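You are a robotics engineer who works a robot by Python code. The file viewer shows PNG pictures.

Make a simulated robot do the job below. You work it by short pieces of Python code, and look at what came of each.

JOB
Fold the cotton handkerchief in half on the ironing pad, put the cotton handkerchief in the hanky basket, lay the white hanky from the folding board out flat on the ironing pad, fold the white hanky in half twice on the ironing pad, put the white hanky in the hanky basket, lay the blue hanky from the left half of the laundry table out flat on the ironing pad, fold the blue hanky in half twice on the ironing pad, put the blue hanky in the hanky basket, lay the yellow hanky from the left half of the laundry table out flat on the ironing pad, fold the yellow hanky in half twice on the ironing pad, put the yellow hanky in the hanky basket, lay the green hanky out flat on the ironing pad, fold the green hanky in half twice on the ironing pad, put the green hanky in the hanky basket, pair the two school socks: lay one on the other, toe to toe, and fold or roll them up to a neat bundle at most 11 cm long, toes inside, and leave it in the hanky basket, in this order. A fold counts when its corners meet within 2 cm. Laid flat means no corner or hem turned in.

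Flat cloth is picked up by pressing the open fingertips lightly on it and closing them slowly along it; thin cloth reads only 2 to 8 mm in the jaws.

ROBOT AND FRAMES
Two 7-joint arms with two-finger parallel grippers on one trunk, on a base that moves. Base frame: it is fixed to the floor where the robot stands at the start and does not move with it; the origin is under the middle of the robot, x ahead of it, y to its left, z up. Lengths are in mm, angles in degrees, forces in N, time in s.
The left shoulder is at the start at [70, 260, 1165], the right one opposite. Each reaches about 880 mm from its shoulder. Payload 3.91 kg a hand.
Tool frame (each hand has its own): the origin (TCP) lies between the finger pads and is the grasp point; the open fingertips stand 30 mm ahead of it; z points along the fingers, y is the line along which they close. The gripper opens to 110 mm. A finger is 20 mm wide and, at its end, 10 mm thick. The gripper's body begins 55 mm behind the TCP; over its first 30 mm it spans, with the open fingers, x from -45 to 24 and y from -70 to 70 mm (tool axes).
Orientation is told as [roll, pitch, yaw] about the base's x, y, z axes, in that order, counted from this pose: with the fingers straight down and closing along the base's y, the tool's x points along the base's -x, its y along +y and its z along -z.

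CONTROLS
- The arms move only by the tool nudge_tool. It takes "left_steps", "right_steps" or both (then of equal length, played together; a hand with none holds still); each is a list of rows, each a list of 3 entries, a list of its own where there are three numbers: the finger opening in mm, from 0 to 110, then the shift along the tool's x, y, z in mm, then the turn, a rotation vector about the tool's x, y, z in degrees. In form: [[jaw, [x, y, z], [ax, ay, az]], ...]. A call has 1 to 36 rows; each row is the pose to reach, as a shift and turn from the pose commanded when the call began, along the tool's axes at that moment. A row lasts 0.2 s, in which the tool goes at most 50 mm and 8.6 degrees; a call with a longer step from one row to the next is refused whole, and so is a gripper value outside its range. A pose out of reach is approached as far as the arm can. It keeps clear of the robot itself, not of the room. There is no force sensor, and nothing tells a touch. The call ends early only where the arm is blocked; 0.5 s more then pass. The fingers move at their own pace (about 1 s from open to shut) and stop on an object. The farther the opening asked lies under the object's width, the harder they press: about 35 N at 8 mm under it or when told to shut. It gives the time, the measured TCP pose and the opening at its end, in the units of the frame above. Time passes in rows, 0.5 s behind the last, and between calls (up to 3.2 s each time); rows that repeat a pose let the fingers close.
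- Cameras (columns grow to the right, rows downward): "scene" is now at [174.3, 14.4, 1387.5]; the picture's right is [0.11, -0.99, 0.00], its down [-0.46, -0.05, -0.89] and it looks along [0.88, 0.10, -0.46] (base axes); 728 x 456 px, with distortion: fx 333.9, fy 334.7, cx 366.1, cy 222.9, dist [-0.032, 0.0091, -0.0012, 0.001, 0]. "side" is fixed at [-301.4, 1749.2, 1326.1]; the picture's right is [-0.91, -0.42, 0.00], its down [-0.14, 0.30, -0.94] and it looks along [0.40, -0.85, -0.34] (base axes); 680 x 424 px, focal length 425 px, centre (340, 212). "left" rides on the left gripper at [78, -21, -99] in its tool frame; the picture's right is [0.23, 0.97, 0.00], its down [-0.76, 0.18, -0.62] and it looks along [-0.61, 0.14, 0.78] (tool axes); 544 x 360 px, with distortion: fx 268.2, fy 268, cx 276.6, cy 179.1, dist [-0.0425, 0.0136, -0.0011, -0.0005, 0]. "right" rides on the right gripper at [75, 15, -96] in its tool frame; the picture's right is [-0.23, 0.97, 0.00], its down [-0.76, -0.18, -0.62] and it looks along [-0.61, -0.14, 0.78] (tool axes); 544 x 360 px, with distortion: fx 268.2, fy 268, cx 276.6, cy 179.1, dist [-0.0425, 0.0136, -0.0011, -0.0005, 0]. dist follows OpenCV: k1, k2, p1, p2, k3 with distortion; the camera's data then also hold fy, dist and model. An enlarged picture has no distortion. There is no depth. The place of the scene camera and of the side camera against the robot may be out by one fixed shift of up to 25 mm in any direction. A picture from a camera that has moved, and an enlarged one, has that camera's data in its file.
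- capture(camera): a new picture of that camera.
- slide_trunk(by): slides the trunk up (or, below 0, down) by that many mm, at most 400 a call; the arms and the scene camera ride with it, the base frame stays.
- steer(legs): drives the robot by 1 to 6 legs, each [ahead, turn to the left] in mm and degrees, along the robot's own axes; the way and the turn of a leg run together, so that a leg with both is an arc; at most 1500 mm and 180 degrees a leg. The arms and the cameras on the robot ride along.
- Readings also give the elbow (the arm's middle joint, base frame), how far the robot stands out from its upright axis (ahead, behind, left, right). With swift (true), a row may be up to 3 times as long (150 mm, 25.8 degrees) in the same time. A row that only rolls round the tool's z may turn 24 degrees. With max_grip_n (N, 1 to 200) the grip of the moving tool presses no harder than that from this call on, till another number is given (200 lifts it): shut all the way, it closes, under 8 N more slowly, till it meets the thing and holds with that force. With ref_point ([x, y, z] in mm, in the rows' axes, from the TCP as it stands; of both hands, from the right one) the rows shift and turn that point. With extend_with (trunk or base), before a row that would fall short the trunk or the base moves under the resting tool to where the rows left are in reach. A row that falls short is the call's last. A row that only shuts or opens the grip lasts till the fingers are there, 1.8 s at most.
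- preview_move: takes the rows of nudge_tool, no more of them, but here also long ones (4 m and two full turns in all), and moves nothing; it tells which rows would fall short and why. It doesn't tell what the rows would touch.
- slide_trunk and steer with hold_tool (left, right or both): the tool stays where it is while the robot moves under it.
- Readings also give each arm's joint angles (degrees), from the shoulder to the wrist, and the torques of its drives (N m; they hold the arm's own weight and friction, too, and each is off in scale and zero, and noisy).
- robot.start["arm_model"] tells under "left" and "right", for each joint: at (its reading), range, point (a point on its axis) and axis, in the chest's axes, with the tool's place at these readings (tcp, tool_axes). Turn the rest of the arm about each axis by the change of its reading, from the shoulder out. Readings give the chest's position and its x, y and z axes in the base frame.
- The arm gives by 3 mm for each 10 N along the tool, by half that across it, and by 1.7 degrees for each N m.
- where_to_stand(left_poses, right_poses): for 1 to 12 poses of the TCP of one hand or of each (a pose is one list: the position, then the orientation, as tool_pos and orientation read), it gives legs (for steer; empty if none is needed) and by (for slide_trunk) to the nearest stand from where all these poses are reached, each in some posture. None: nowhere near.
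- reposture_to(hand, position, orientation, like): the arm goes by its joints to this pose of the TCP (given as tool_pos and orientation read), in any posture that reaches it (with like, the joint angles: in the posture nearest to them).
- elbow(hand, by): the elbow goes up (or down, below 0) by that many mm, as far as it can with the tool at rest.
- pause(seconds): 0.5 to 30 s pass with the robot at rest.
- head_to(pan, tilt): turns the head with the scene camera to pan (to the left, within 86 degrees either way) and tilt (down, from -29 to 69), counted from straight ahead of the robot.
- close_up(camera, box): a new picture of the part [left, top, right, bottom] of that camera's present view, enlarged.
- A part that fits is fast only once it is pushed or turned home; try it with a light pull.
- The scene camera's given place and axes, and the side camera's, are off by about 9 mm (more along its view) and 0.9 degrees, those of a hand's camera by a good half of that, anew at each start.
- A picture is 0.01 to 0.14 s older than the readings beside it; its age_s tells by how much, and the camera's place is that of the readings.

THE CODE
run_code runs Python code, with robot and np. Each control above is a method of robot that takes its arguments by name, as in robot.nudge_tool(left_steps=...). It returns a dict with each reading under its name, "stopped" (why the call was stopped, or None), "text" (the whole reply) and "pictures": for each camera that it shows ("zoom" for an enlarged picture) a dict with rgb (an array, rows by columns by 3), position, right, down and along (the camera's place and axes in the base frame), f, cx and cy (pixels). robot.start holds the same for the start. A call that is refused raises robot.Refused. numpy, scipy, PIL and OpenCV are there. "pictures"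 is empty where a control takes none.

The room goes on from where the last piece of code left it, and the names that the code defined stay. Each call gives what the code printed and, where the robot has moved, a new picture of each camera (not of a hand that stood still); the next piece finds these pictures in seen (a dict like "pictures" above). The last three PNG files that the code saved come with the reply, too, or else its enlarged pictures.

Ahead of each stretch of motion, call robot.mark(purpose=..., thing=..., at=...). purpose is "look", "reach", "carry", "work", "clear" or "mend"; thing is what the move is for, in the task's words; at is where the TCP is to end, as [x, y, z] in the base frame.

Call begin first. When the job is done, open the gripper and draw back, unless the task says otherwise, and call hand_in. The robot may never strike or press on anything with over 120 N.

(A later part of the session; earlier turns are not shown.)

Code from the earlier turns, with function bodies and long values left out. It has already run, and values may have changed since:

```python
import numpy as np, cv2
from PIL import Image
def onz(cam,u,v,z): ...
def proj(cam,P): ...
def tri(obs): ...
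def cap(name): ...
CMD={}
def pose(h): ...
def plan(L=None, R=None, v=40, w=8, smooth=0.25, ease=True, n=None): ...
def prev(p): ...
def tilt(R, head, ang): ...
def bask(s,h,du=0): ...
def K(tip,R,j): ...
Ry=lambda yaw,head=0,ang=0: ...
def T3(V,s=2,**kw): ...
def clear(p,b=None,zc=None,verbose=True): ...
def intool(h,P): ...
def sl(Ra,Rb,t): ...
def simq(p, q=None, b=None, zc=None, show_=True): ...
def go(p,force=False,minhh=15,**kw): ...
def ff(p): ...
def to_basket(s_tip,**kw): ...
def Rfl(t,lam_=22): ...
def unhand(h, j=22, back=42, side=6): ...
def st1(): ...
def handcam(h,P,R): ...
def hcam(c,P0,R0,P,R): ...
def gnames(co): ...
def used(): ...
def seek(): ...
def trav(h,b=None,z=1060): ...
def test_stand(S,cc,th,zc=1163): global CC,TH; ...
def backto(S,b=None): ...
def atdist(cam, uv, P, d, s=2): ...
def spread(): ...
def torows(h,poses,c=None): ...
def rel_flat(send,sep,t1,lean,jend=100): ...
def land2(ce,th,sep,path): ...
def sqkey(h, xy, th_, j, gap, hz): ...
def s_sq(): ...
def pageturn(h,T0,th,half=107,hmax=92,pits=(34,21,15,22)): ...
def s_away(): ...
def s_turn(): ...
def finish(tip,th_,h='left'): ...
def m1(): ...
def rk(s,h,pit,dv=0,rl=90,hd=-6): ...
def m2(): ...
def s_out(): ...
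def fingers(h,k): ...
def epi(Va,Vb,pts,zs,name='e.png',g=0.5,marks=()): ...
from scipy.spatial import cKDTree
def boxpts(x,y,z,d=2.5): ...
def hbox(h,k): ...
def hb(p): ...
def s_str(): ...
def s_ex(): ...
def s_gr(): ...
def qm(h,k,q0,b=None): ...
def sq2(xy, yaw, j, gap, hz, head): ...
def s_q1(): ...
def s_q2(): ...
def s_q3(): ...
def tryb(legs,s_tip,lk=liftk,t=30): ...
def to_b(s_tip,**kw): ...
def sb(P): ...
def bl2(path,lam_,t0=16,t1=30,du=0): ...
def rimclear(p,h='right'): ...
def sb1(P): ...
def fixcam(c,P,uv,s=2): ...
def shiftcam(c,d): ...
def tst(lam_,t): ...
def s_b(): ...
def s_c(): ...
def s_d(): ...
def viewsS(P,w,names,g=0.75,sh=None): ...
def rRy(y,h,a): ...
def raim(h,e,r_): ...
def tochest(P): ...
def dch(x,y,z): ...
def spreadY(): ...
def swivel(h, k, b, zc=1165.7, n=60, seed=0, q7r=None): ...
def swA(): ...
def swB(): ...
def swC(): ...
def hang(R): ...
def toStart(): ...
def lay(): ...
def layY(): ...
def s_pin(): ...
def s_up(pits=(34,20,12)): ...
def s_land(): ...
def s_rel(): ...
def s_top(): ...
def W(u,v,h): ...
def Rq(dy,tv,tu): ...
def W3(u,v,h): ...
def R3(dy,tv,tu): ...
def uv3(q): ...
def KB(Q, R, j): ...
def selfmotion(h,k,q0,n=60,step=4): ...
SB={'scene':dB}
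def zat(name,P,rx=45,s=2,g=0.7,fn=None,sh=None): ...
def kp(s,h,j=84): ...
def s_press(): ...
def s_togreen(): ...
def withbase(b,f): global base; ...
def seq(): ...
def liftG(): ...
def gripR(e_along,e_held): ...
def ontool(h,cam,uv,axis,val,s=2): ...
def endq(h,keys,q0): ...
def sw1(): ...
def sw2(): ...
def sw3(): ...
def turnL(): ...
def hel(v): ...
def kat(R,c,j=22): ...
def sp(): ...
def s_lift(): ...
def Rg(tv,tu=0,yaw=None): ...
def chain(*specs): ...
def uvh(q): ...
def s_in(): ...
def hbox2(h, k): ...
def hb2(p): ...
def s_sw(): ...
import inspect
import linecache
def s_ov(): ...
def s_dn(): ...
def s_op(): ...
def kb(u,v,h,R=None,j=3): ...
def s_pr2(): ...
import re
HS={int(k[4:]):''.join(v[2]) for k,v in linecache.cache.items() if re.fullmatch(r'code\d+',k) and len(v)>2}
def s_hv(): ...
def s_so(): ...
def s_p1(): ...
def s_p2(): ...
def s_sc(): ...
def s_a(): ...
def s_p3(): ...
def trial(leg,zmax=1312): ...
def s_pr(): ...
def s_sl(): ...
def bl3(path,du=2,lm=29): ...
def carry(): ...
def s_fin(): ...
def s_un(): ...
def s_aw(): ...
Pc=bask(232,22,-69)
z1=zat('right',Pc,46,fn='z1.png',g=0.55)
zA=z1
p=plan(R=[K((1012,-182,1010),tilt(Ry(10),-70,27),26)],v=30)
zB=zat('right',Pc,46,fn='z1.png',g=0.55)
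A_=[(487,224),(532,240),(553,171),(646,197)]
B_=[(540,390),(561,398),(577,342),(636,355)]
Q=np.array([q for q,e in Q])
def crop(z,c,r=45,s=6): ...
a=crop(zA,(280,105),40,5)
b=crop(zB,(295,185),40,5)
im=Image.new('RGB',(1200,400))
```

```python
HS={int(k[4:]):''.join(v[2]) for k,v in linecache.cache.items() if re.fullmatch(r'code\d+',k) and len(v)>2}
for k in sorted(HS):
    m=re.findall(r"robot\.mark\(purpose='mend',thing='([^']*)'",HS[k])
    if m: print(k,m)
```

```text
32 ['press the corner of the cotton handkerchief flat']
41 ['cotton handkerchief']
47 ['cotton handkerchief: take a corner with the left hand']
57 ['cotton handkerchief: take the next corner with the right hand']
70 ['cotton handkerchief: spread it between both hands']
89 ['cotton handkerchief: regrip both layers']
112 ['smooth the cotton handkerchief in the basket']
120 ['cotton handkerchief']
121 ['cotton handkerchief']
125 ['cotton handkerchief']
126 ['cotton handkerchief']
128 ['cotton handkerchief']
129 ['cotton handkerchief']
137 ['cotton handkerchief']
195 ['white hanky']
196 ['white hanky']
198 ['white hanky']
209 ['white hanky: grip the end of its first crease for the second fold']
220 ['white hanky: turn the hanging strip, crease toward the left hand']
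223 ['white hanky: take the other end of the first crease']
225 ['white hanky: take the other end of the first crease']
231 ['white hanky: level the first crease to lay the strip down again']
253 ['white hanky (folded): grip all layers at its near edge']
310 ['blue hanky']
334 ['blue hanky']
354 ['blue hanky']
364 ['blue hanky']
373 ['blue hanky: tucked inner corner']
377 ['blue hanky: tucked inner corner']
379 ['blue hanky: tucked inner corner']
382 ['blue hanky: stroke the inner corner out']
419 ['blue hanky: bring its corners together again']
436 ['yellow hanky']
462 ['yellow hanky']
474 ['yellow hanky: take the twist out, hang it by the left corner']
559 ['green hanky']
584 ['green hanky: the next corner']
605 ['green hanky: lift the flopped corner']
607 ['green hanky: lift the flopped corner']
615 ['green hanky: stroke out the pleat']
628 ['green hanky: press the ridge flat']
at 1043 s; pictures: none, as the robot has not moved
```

```python
for nm,a,b in[('top stripe end',(800,322),(762,447)),('inner stripe end',(850,290),(793,413)),('top cross',(825,592),(822,665)),('blue corner',(843,258),(807,392))]:
    q,e=tri([(zA,a[0]/2,a[1]/2),(zB,b[0]/2,b[1]/2)]);print(nm,sb1(q),e)
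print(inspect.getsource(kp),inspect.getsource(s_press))
hp=np.array([[x,y,z] for y in range(-460,-270,6) for x,z in((885,985),(900,990),(920,985),(925,975))]+[[x,-288,1001.] for x in(885,900,915)])
def kq(s,du,h,R,j=3): return K(bask(s,h,du),R,j)
for nm,R_ in [('a',tilt(Ry(-4.7),-94.7,4)),('b',tilt(Ry(10),-110,8)),('c',tilt(Ry(-20),-110,8)),('d',tilt(Ry(0),-140,10)),('e',tilt(Ry(-4.7),-94.7,12))]:
    p=plan(R=[kq(150,-50,85,sl(CMD['right'][1],R_,0.7),8),kq(203,-50,30,R_),kq(205,-50,16,R_)],v=30)
    print(nm,min(rimclear(p)),round(min(cKDTree(hbox2('right',k)).query(hp)[0].min() for k in p['right'])));simq(p);clear(p)
    c=hcam(cap('right'),*pose('right'),*p['right'][-1][:2]);print('corner px',proj(c,Q).round(0).tolist())
```

```text
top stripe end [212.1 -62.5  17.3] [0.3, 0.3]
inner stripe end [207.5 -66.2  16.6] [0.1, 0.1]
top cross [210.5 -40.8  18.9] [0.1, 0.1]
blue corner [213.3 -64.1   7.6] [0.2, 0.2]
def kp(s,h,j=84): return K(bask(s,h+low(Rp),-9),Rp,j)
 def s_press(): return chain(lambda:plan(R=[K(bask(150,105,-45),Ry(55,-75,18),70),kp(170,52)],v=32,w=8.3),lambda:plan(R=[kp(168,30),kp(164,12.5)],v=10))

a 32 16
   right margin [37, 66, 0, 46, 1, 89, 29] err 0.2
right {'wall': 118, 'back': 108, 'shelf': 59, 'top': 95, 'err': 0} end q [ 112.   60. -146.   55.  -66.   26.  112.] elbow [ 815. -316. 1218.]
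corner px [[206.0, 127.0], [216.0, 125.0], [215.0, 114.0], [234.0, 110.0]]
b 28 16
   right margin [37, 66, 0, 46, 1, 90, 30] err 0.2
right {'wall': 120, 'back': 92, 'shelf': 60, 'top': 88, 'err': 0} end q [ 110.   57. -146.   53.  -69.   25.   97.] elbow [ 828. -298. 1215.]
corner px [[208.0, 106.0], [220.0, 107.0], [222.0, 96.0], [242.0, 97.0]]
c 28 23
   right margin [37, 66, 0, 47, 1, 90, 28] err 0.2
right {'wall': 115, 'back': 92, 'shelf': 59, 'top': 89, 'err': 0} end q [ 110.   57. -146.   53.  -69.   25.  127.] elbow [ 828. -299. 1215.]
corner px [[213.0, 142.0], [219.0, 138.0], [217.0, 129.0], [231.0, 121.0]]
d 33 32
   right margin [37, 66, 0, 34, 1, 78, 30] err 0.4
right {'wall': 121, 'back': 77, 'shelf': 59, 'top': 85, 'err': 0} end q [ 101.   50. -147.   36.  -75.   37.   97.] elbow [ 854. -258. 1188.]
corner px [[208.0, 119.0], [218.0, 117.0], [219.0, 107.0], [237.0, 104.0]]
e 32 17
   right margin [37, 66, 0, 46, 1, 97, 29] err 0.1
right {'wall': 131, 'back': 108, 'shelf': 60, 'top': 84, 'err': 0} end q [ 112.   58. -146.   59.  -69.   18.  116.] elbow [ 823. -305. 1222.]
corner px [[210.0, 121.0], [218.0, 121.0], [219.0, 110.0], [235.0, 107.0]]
at 1043 s; pictures: none, as the robot has not moved
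```

```python
Rg2=tilt(Ry(-14),-125,7)
def kl_(s,du,h,R=None,j=3):
    R=Rg2 if R is None else R
    c=np.array([R@np.array([sx*9,sy*10.5,0]) for sx in(-1,1) for sy in(-1,1)]);return K(bask(s,h-c[:,2].min(),du),R,j)
p=plan(R=[kl_(120,-62,112,sl(CMD['right'][1],Rg2,0.55),12),kl_(185,-51,60,sl(CMD['right'][1],Rg2,0.95)),kl_(202,-51,26),kl_(203,-51,20)],v=32)
print(rimclear(p),round(min(cKDTree(hbox2('right',k)).query(hp)[0].min() for k in p['right'])));simq(p)
print([sb1(k[0]+30*k[1][:,2]).round(0).tolist() for k in p['right']])
robot.mark(purpose='mend',thing='green hanky: bring its corners closer together',at=[float(x) for x in p['right'][-1][0].round(0)])
go(p)
zC=zat('right',bask(222,16,-60),55,fn='z1.png',g=0.55)
zs=zat('scene',bask(205,18,-50),25,fn='z2.png',g=0.5,sh=SB)
```

```text
[100, 90, 79, 70, 60, 48, 39, 33, 31, 29] 24
   right margin [37, 66, 0, 47, 1, 86, 29] err 0.2
[[29.0, -95.0, 160.0], [54.0, -86.0, 148.0], [78.0, -77.0, 136.0], [102.0, -69.0, 124.0], [126.0, -62.0, 109.0], [148.0, -57.0, 92.0], [170.0, -54.0, 74.0], [190.0, -51.0, 52.0], [200.0, -51.0, 31.0], [203.0, -51.0, 22.0]]
right {'wall': 117, 'back': 95, 'shelf': 58, 'top': 95, 'err': 0} end q [ 109.   56. -146.   49.  -71.   29.  118.] elbow [ 832. -292. 1214.]
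10 rows; every row is in reach
left [ 695.9  504.5 1085.7] [5.7, -29.6, -34.7] gap 38.2 err [-0.8 -1.1  0.7] 0.1 q [117, 53, -88, 134, -71, 8, 122] tq [16.71, -4.28, 7.36, -2.77] elb [427.0, 739.0, 1278.0]
right [1046.7 -371.1  894.6] [-6.6, 2.6, -14.2] gap 2.8 err [-0.9 -1.   0.2] 0.1 q [108, 57, -142, 47, -74, 27, 115] tq [17.12, -7.67, 3.01, -4.38] elb [832.0, -293.0, 1208.0]
t 1045.6 chest [353.0, 124.9, 1163.6]
at 1046 s; pictures: scene, right, side, z1.png, z2.png
```

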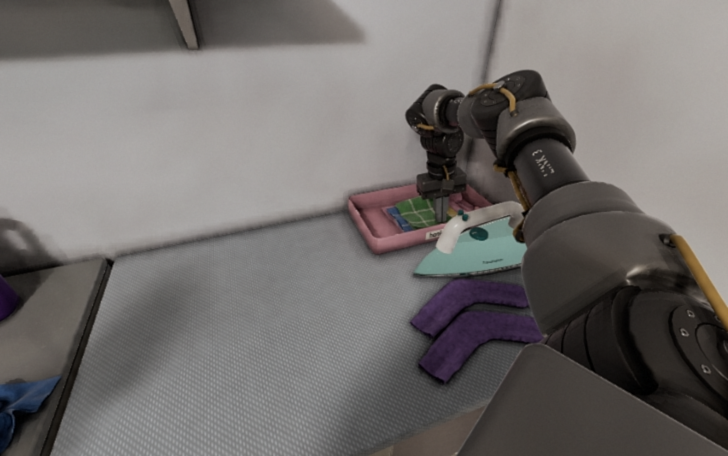

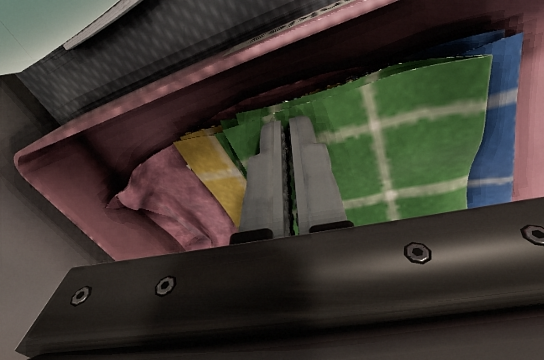

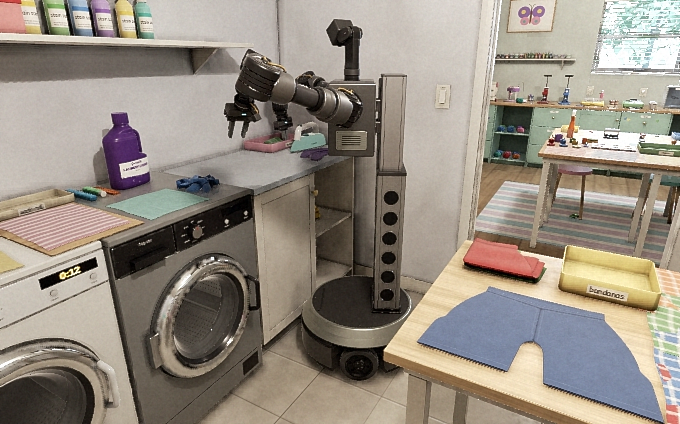

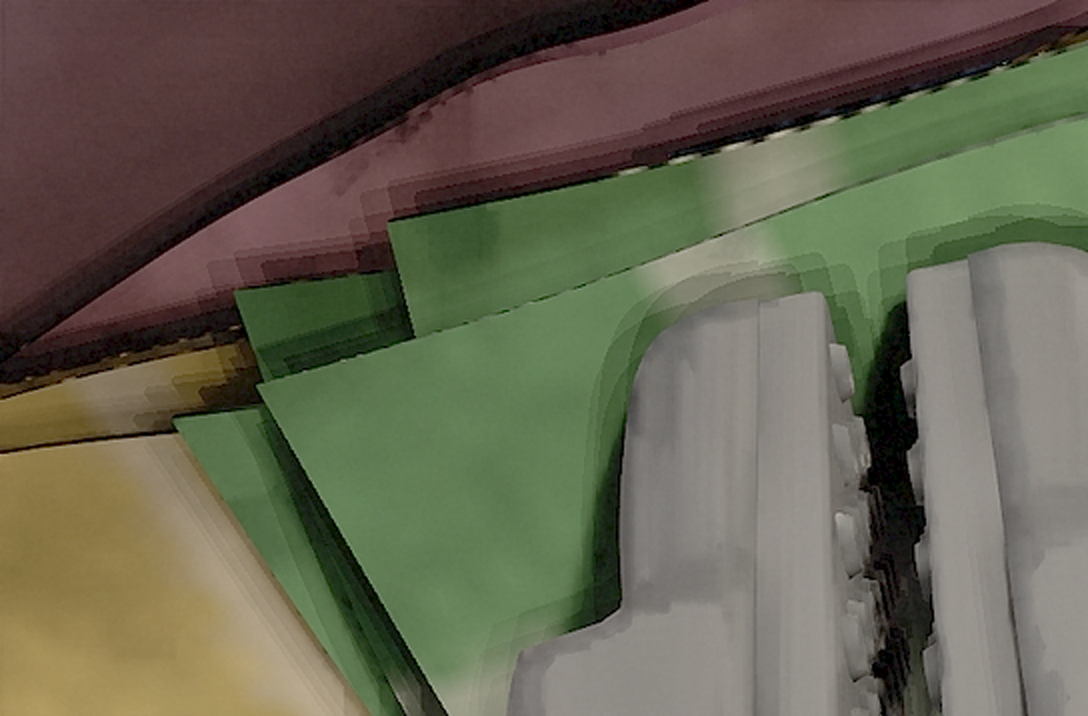

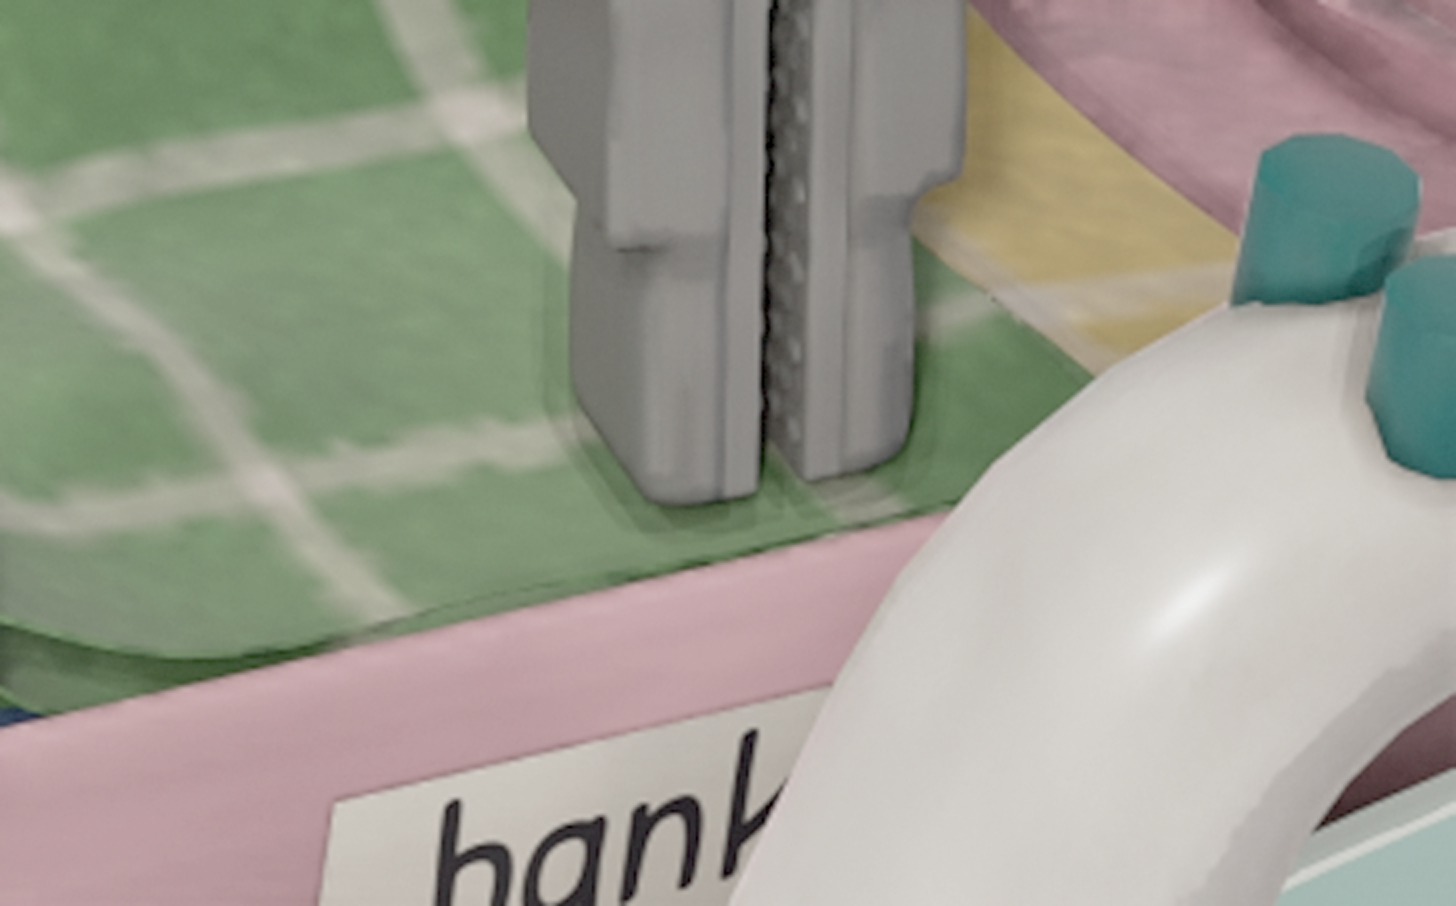

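```python
C_=[(173,419),(258,384),(235,291),(389,219)]
Q=[tri([(zB,b[0]/2,b[1]/2),(zC,c[0]/2,c[1]/2)]) for b,c in zip(B_,C_)]
for q,e in Q: print(sb1(q),e)
Q=np.array([q for q,e in Q]);print(np.linalg.norm(Q[:,None]-Q[None],axis=2).round(1))
print(sb1(np.array(zC['position'])),[[sb1(np.array(x)).tolist() for x in f] for f in fingers('right',(*pose('right'),3))])
```

```text
[246.3 -61.5  12.2] [0.8, 0.8]
[237.1 -64.3  18.3] [0.7, 0.7]
[238.3 -67.7  12.7] [0.8, 0.8]
[225.9 -70.   17.4] [0.9, 0.9]
[[ 0.  11.4 10.1 22.7]
 [11.4  0.   6.7 12.6]
 [10.1  6.7  0.  13.5]
 [22.7 12.6 13.5  0. ]]
[ 171.2 -110.3  144.2] [[[200.7, -61.8, 22.0], [191.5, -59.5, 21.0], [204.1, -41.4, 21.0], [193.9, -40.2, 20.0]], [[203.7, -61.5, 22.0], [213.9, -63.7, 24.0], [207.2, -42.2, 22.0], [217.4, -44.3, 23.0]]]
at 1046 s; pictures: none, as the robot has not moved
```

```python
p={'right':[kl_(203.5,-51,18),kl_(205,-50.3,16.3),kl_(207,-49.3,15.5),kl_(209,-48.3,15.3)]}
go(p)
zD=zat('right',bask(222,16,-60),55,fn='z1.png',g=0.55)
```

```text
right {'wall': 111, 'back': 93, 'shelf': 247, 'top': 90, 'err': 0} end q [ 106.   56. -142.   44.  -73.   29.  114.] elbow [ 836. -289. 1202.]
4 rows; every row is in reach
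left [ 695.8  504.7 1085.6] [5.7, -29.6, -34.7] gap 38.2 err [-0.9 -0.9  0.6] 0.1 q [117, 53, -88, 134, -71, 8, 122] tq [16.79, -4.18, 7.14, -1.96] elb [427.0, 739.0, 1278.0]
right [1048.8 -376.6  889.9] [-6.5, 2.6, -14.2] gap 2.8 err [-1.  -0.3  0.2] 0.1 q [106, 56, -142, 44, -73, 28, 114] tq [16.76, -6.33, 2.65, -4.34] elb [836.0, -289.0, 1202.0]
t 1046.7 chest [352.9, 125.1, 1163.6]
at 1047 s; pictures: scene, right, side, z1.png
```

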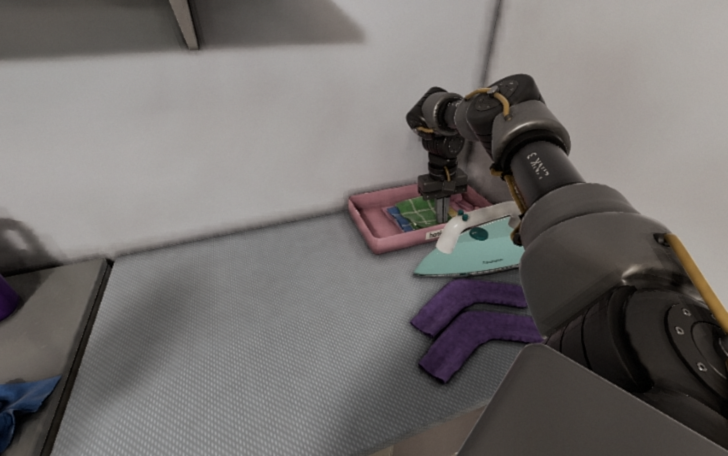

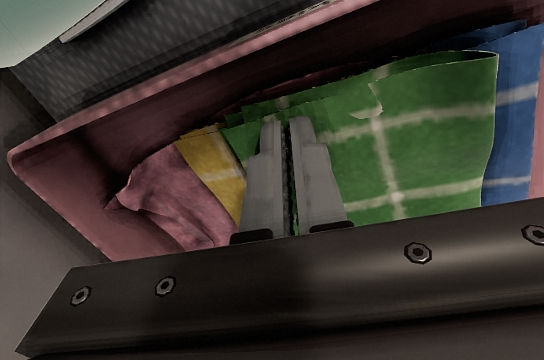

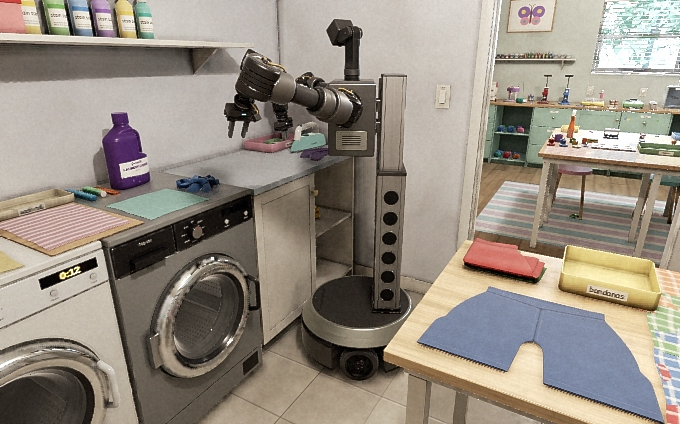

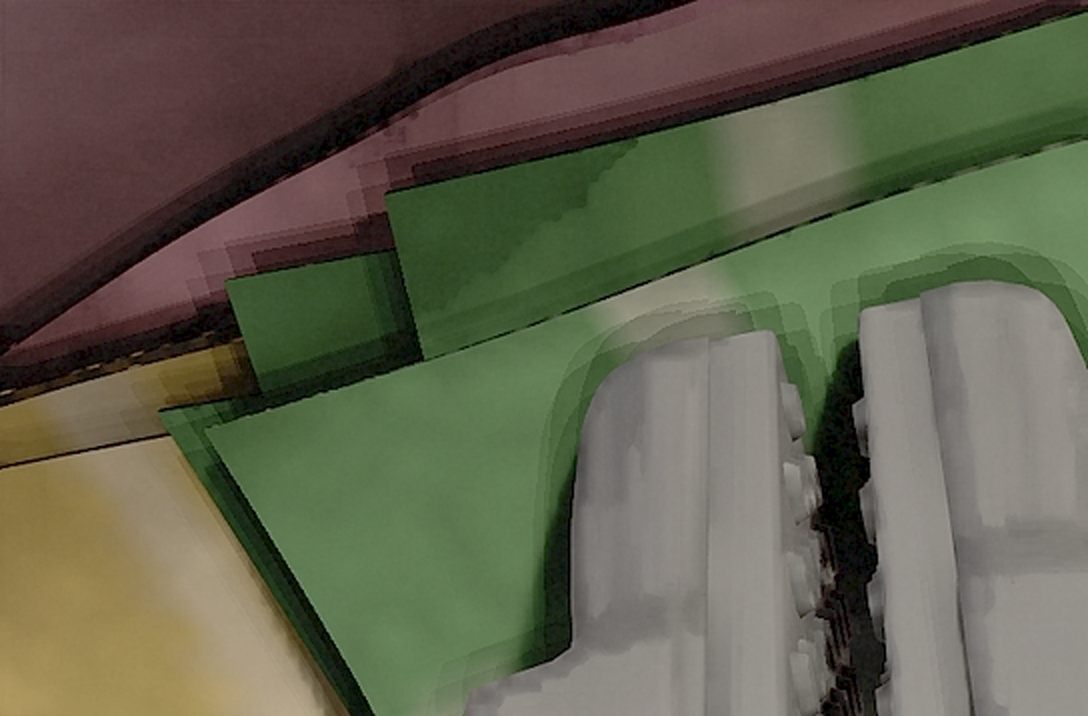

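```python
for nm,pts_,h in[('inner hem',[(387,193),(715,120),(850,85),(1085,12)],16.5),('top hem',[(207,430),(595,305),(830,215),(1085,140)],17.5),('low2',[(228,280),(395,250)],12.5),('low1',[(160,409)],12),('wall foot',[(10,345),(290,190),(450,75),(690,0)],4)]:
    print(nm,[sb1(onz(zD,u/2,v/2,843+h)).tolist() for u,v in pts_])
print([[sb1(np.array(x)).tolist() for x in f] for f in fingers('right',(*pose('right'),3))])
Pn,Rn=pose('right');print((proj(zD,np.array([Pn+Rn@np.array([10,sy,30.]) for sy in(-11.4,-1.4,1.4,11.4)]))*2).round(0))
zs=zat('scene',bask(180,18,-50),30,fn='z2.png',g=0.5,sh=SB)
zE=zat('right',bask(170,20,-60),150,fn='z3.png',g=0.55)
```

```text
inner hem [[225.9, -71.7, 16.5], [208.7, -69.6, 16.5], [201.9, -69.0, 16.5], [190.3, -68.6, 16.5]]
top hem [[240.8, -63.4, 17.5], [218.0, -63.1, 17.5], [204.9, -63.6, 17.5], [192.1, -63.1, 17.5]]
low2 [[237.9, -69.1, 12.5], [228.5, -67.6, 12.5]]
low1 [[245.7, -63.4, 12.0]]
wall foot [[256.5, -67.2, 4.0], [236.0, -70.1, 4.0], [224.6, -72.9, 4.0], [210.8, -72.2, 4.0]]
[[[206.6, -59.3, 17.0], [196.3, -57.1, 16.0], [209.9, -38.9, 17.0], [199.8, -37.8, 15.0]], [[209.5, -59.0, 18.0], [218.8, -61.3, 19.0], [212.0, -39.8, 17.0], [222.1, -40.9, 18.0]]]
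[[ 591.  357.]
 [ 783.  317.]
 [ 838.  305.]
 [1034.  264.]]
at 1047 s; pictures: z2.png, z3.png
```

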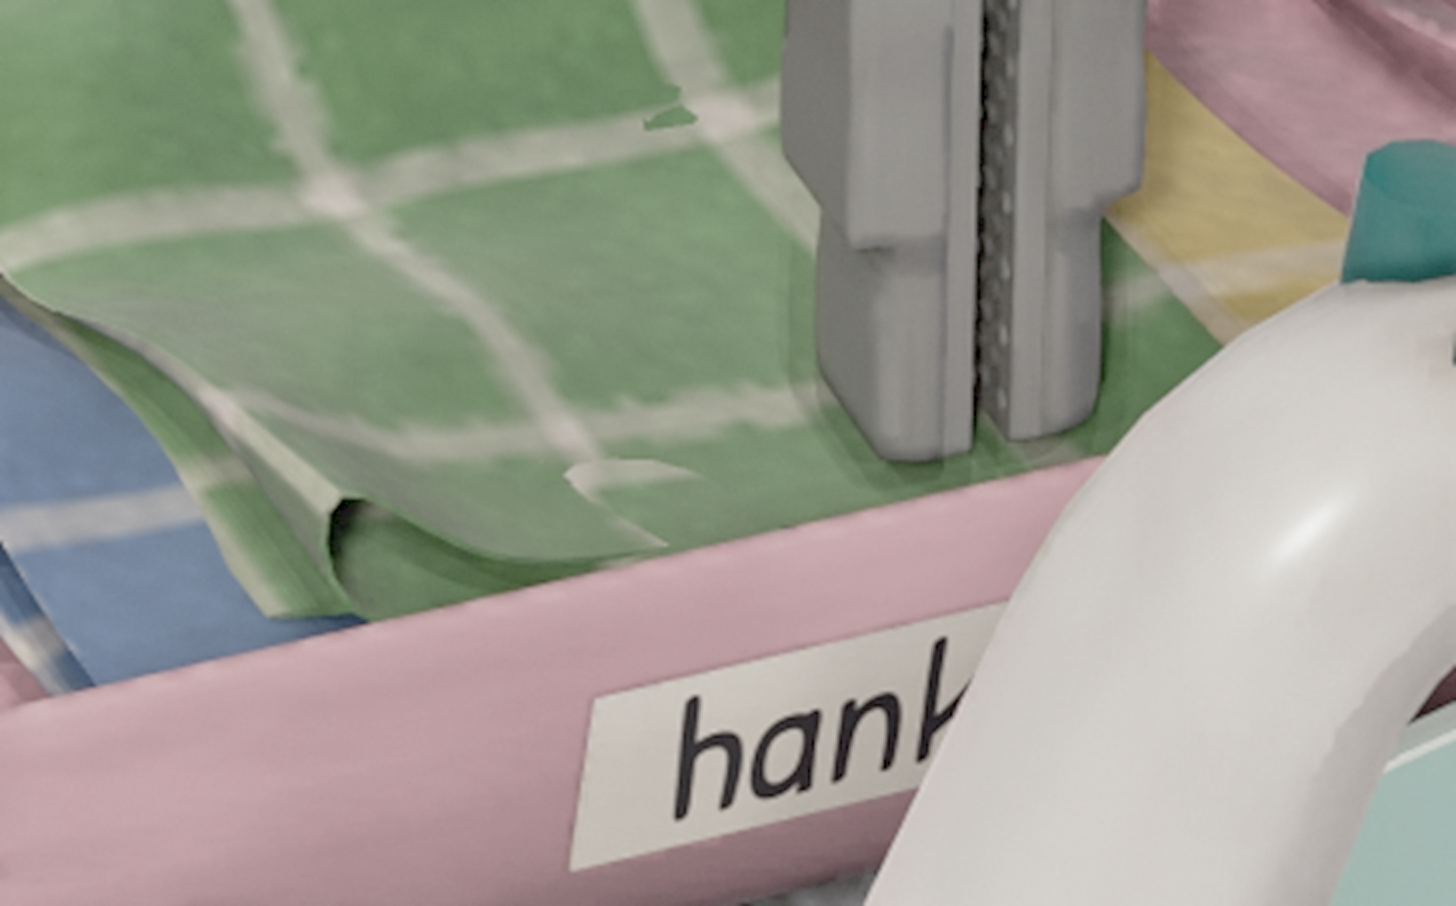

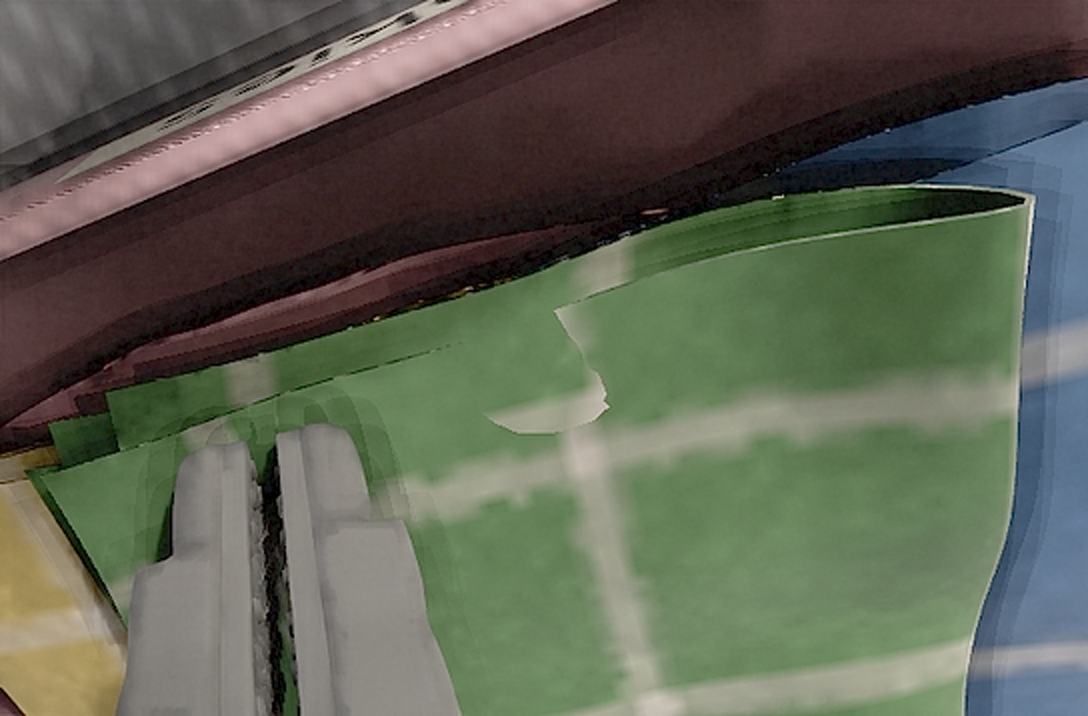

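```python
def ke(s,du,h,R,j=3):
    # key from the middle of the fingertips' back (lowest) edge
    return K(bask(s,h,du)+R[:,0]*9.5,R,j)
for nm,R_ in [('a',tilt(Ry(-14),166,8)),('b',tilt(Ry(-14),166,12)),('c',tilt(Ry(-14),-178,12)),('d',tilt(Ry(-10),170,13))]:
    p=plan(R=[kl_(208,-49,24),ke(209,-65.5,23,R_),ke(209,-65.5,13,R_),ke(217,-65,13,R_)],v=12)
    print(nm,min(rimclear(p)),round(min(cKDTree(hbox2('right',k)).query(hp)[0].min() for k in p['right'])));simq(p);clear(p)
    print([[sb1(np.array(x)).tolist() for x in f] for f in fingers('right',ke(209,-65.5,13,R_))])
# inner face of the front wall
for uv in[(0,262),(300,128),(610,0)]: print('rim inner',sb1(onz(zE,uv[0]/2,uv[1]/2,893)))
```

```text
a 7 9
   right margin [63, 79, 1, 37, 8, 74, 58] err 0.3
right {'wall': 92, 'back': 93, 'shelf': 245, 'top': 91, 'err': 0} end q [ 104.   56. -146.   39.  -75.   41.  107.] elbow [ 835. -291. 1192.]
[[[204.6, -84.5, 16.0], [194.4, -82.3, 16.0], [208.0, -65.2, 13.0], [197.8, -63.0, 13.0]], [[207.7, -85.3, 16.0], [216.8, -86.5, 16.0], [211.0, -64.9, 13.0], [220.2, -67.2, 13.0]]]
b 9 20
   right margin [63, 75, 0, 30, 4, 68, 58] err 14.3
right {'wall': 91, 'back': 82, 'shelf': 235, 'top': 88, 'err': 14} end q [ 100.   53. -147.   32.  -77.   47.  103.] elbow [ 847. -272. 1179.]
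[[[204.6, -84.5, 17.0], [194.4, -82.3, 17.0], [208.0, -65.2, 13.0], [197.8, -63.0, 13.0]], [[207.6, -84.3, 17.0], [216.8, -86.5, 17.0], [211.0, -64.9, 13.0], [220.2, -67.2, 13.0]]]
c 9 20
   right margin [63, 72, 0, 23, 0, 68, 58] err 7.4
right {'wall': 97, 'back': 74, 'shelf': 233, 'top': 84, 'err': 7} end q [  98.   51. -147.   29.  -80.   45.  101.] elbow [ 854. -260. 1173.]
[[[204.6, -84.5, 17.0], [194.4, -82.3, 16.0], [208.0, -65.2, 13.0], [197.8, -63.0, 12.0]], [[207.6, -84.3, 17.0], [216.8, -86.5, 18.0], [211.0, -64.9, 13.0], [220.2, -67.2, 14.0]]]
d 10 22
   right margin [63, 74, 0, 30, 5, 68, 58] err 23.1
right {'wall': 94, 'back': 79, 'shelf': 232, 'top': 87, 'err': 23} end q [  99.   52. -147.   32.  -78.   47.   98.] elbow [ 849. -269. 1178.]
[[[205.6, -84.4, 17.0], [195.5, -83.3, 17.0], [208.0, -65.2, 13.0], [197.9, -64.0, 13.0]], [[208.6, -84.2, 17.0], [218.7, -85.4, 17.0], [210.0, -65.0, 13.0], [220.2, -66.2, 13.0]]]
rim inner [216.4 -96.5  50. ]
rim inner [186.1 -96.8  50. ]
rim inner [161.2 -96.5  50. ]
at 1047 s; pictures: none, as the robot has not moved
```

```python
H=viewsS(np.array([925,-360,980.]),90,('scene','side'),0.7,SB)
Pn,Rn=pose('right');cc=Pn+Rn@np.array([85,17,-108.]);print(cc,{k:(proj(H[k],cc)*2).round(0) for k in H})
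for y in(-290,-330,-370,-410,-450): print(y,{k:(proj(H[k],np.array([[905,y,985.],[925,y,985]]))*2).round(0).tolist() for k in H})
```

```text
[ 978.25885425 -328.71598808  999.02867707] {'scene': array([[437., 275.]]), 'side': array([[393., 348.]])}
-290 {'scene': [[503.0, 581.0], [433.0, 523.0]], 'side': [[611.0, 464.0], [524.0, 458.0]]}
-330 {'scene': [[681.0, 528.0], [609.0, 473.0]], 'side': [[711.0, 438.0], [625.0, 432.0]]}
-370 {'scene': [[852.0, 478.0], [778.0, 424.0]], 'side': [[808.0, 412.0], [723.0, 407.0]]}
-410 {'scene': [[1016.0, 429.0], [939.0, 378.0]], 'side': [[902.0, 387.0], [818.0, 382.0]]}
-450 {'scene': [[1173.0, 382.0], [1095.0, 333.0]], 'side': [[994.0, 363.0], [911.0, 358.0]]}
at 1047 s; pictures: v_scene.png, v_side.png
```

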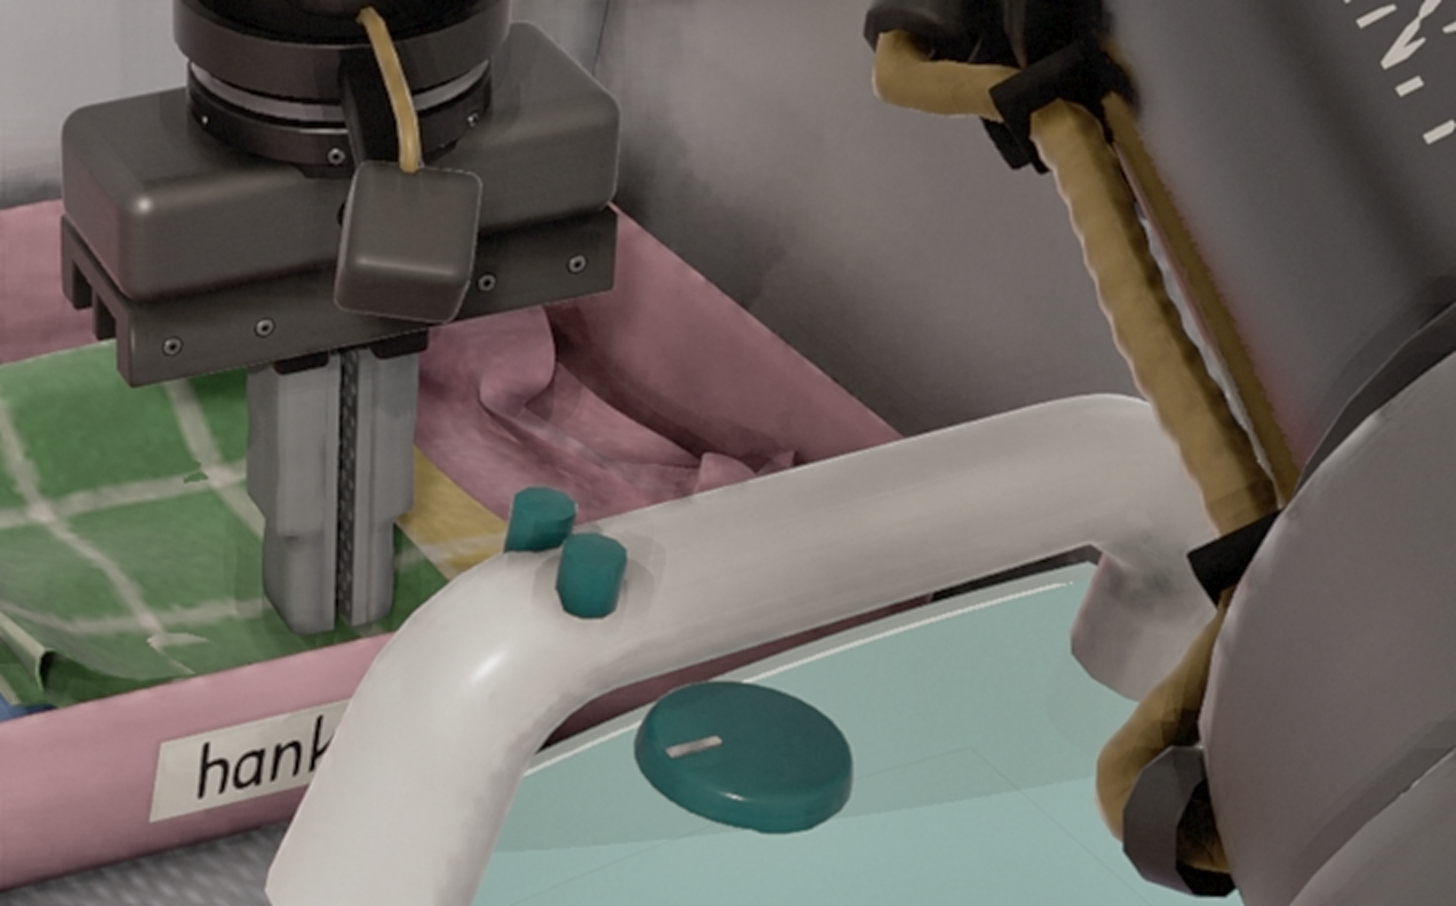

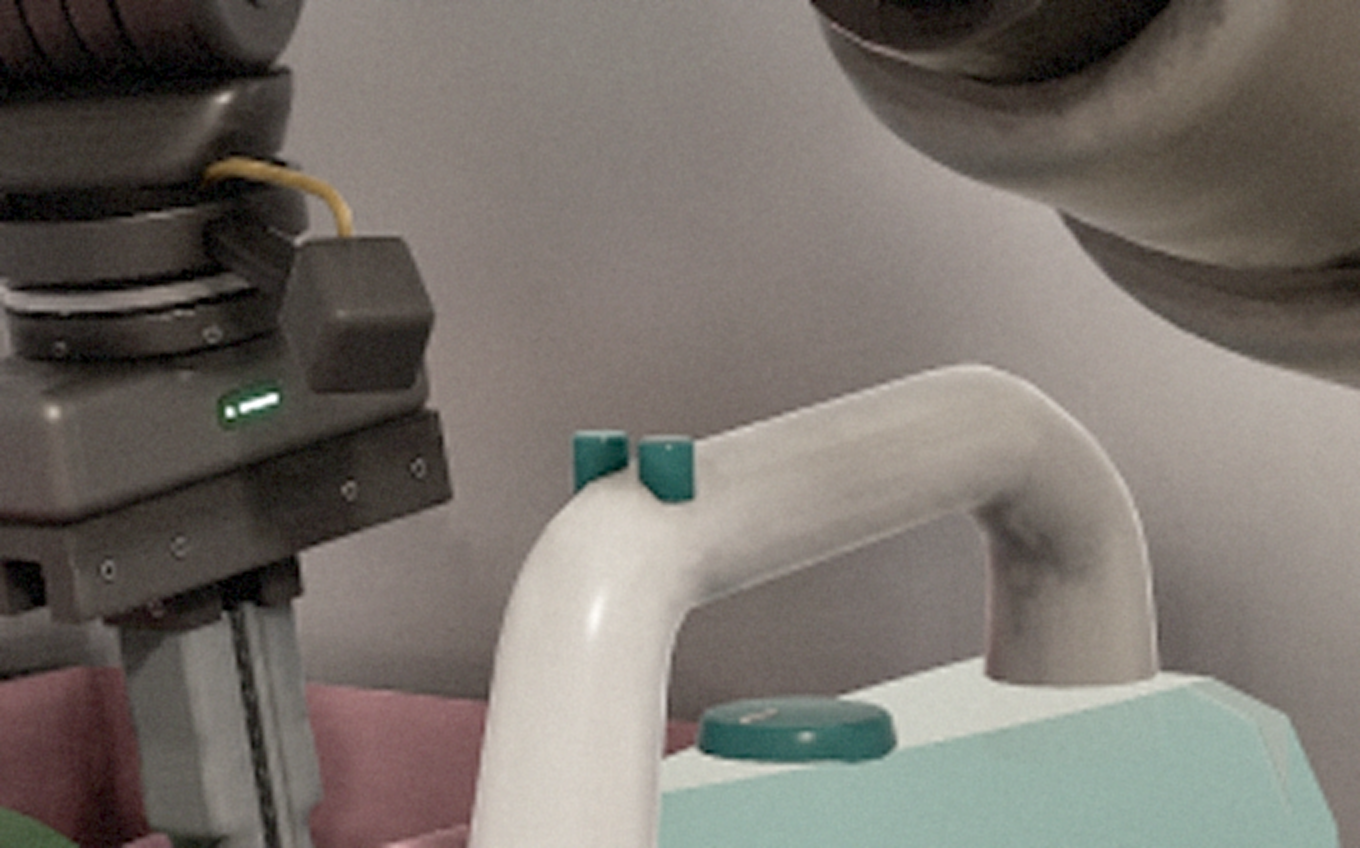

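```python
cq=T3(H,scene=(410,240),side=(357,315));print(cq,intool('right',cq[0]))
bt=[T3(H,scene=(543,505),side=(600,435)),T3(H,scene=(592,552),side=(666,440))];print(bt)
hA=T3(H,scene=(575,615),side=(640,530))[0];hB=T3(H,scene=(1110,470),side=(985,440))[0];print(hA,hB)
def ironclear(k):
    c=k[0]+k[1]@intool('right',cq[0]);ax=np.linspace(hA,hB,30)
    return round(min(np.linalg.norm(ax-c,axis=1).min()-18,min(np.linalg.norm(b[0]-c) for b in bt)-7)-24,1)
for nm,R_ in [('a',tilt(Ry(-14),166,6)),('a2',tilt(Ry(-14),166,8)),('f',tilt(Ry(-14),-160,7))]:
    p=plan(R=[kl_(208,-49,24),ke(209,-65.5,23,R_),ke(209,-65.5,13,R_),ke(217,-65,13,R_)],v=12)
    print(nm,min(rimclear(p)),min(ironclear(k) for k in p['right']));simq(p);_=prev(p)
```

```text
(array([ 983.4, -324.5, 1005.5]), [0.5, 0.5]) [  81.3   21.6 -115.2]
[(array([ 918.7, -309.2,  987.5]), [0.1, 0.1]), (array([ 902.4, -307.2,  987.8]), [0.2, 0.2])]
[ 911.1 -313.5  967.8] [ 900.  -434.6  971.5]
a 7 26.2
   right margin [61, 79, 5, 43, 9, 81, 58] err 0.4
6 rows; every row is in reach
a2 7 32.0
   right margin [63, 79, 1, 37, 8, 74, 58] err 0.3
6 rows; every row is in reach
f 7 24.8
   right margin [61, 79, 5, 43, 8, 85, 58] err 0.2
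6 rows; every row is in reach
at 1047 s; pictures: scene, side
```

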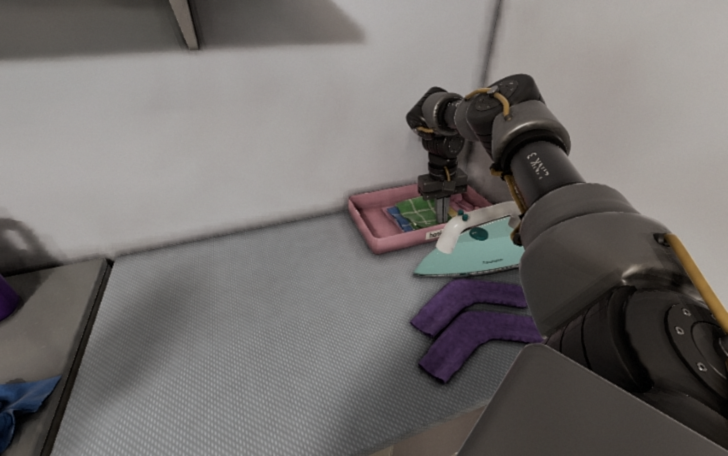

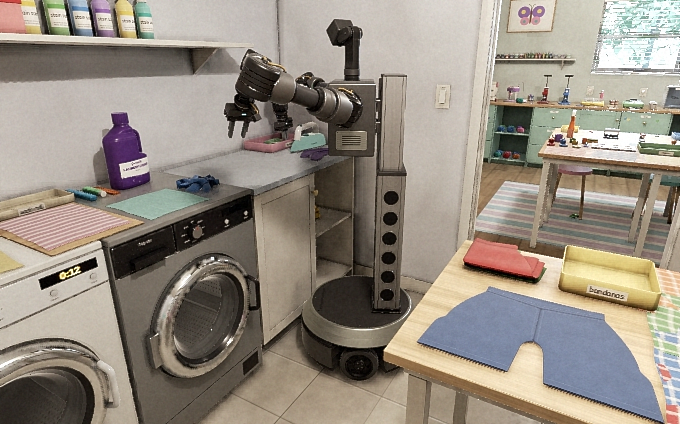

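```python
Re=tilt(Ry(-14),166,7)
p=plan(R=[kl_(208.5,-48.5,25),ke(209,-60,26,sl(Rg2,Re,0.7)),ke(208,-65.5,21,Re)],v=11)
print(rimclear(p));go(p)
zD=zat('right',bask(222,16,-66),75,fn='z1.png',g=0.5)
zs=zat('scene',bask(180,25,-55),30,fn='z2.png',g=0.5,sh=SB)
print([[sb1(np.array(x)).tolist() for x in f] for f in fingers('right',(*pose('right'),3))])
```

```text
[32, 26, 17, 9, 7]
right {'wall': 101, 'back': 93, 'shelf': 245, 'top': 96, 'err': 0} end q [ 107.   59. -143.   44.  -76.   35.  109.] elbow [ 826. -303. 1204.]
5 rows; every row is in reach
left [ 696.1  504.6 1085.6] [5.7, -29.5, -34.7] gap 38.2 err [-0.6 -1.   0.6] 0.1 q [117, 53, -88, 134, -71, 8, 122] tq [16.87, -3.54, 6.49, -2.44] elb [427.0, 739.0, 1278.0]
right [1024.4 -376.4  894.7] [0.0, 7.0, -13.9] gap 2.8 err [-0.7 -0.9 -0.2] 0.1 q [107, 59, -142, 44, -76, 35, 109] tq [16.27, -7.69, 3.11, -4.42] elb [825.0, -304.0, 1203.0]
t 1048.2 chest [353.3, 125.0, 1163.6]
[[[204.6, -84.5, 23.0], [194.5, -83.3, 23.0], [207.0, -65.3, 21.0], [197.9, -64.0, 21.0]], [[207.7, -85.3, 23.0], [216.9, -87.5, 23.0], [210.1, -66.0, 21.0], [220.2, -67.2, 21.0]]]
at 1048 s; pictures: scene, right, side, z1.png, z2.png
```

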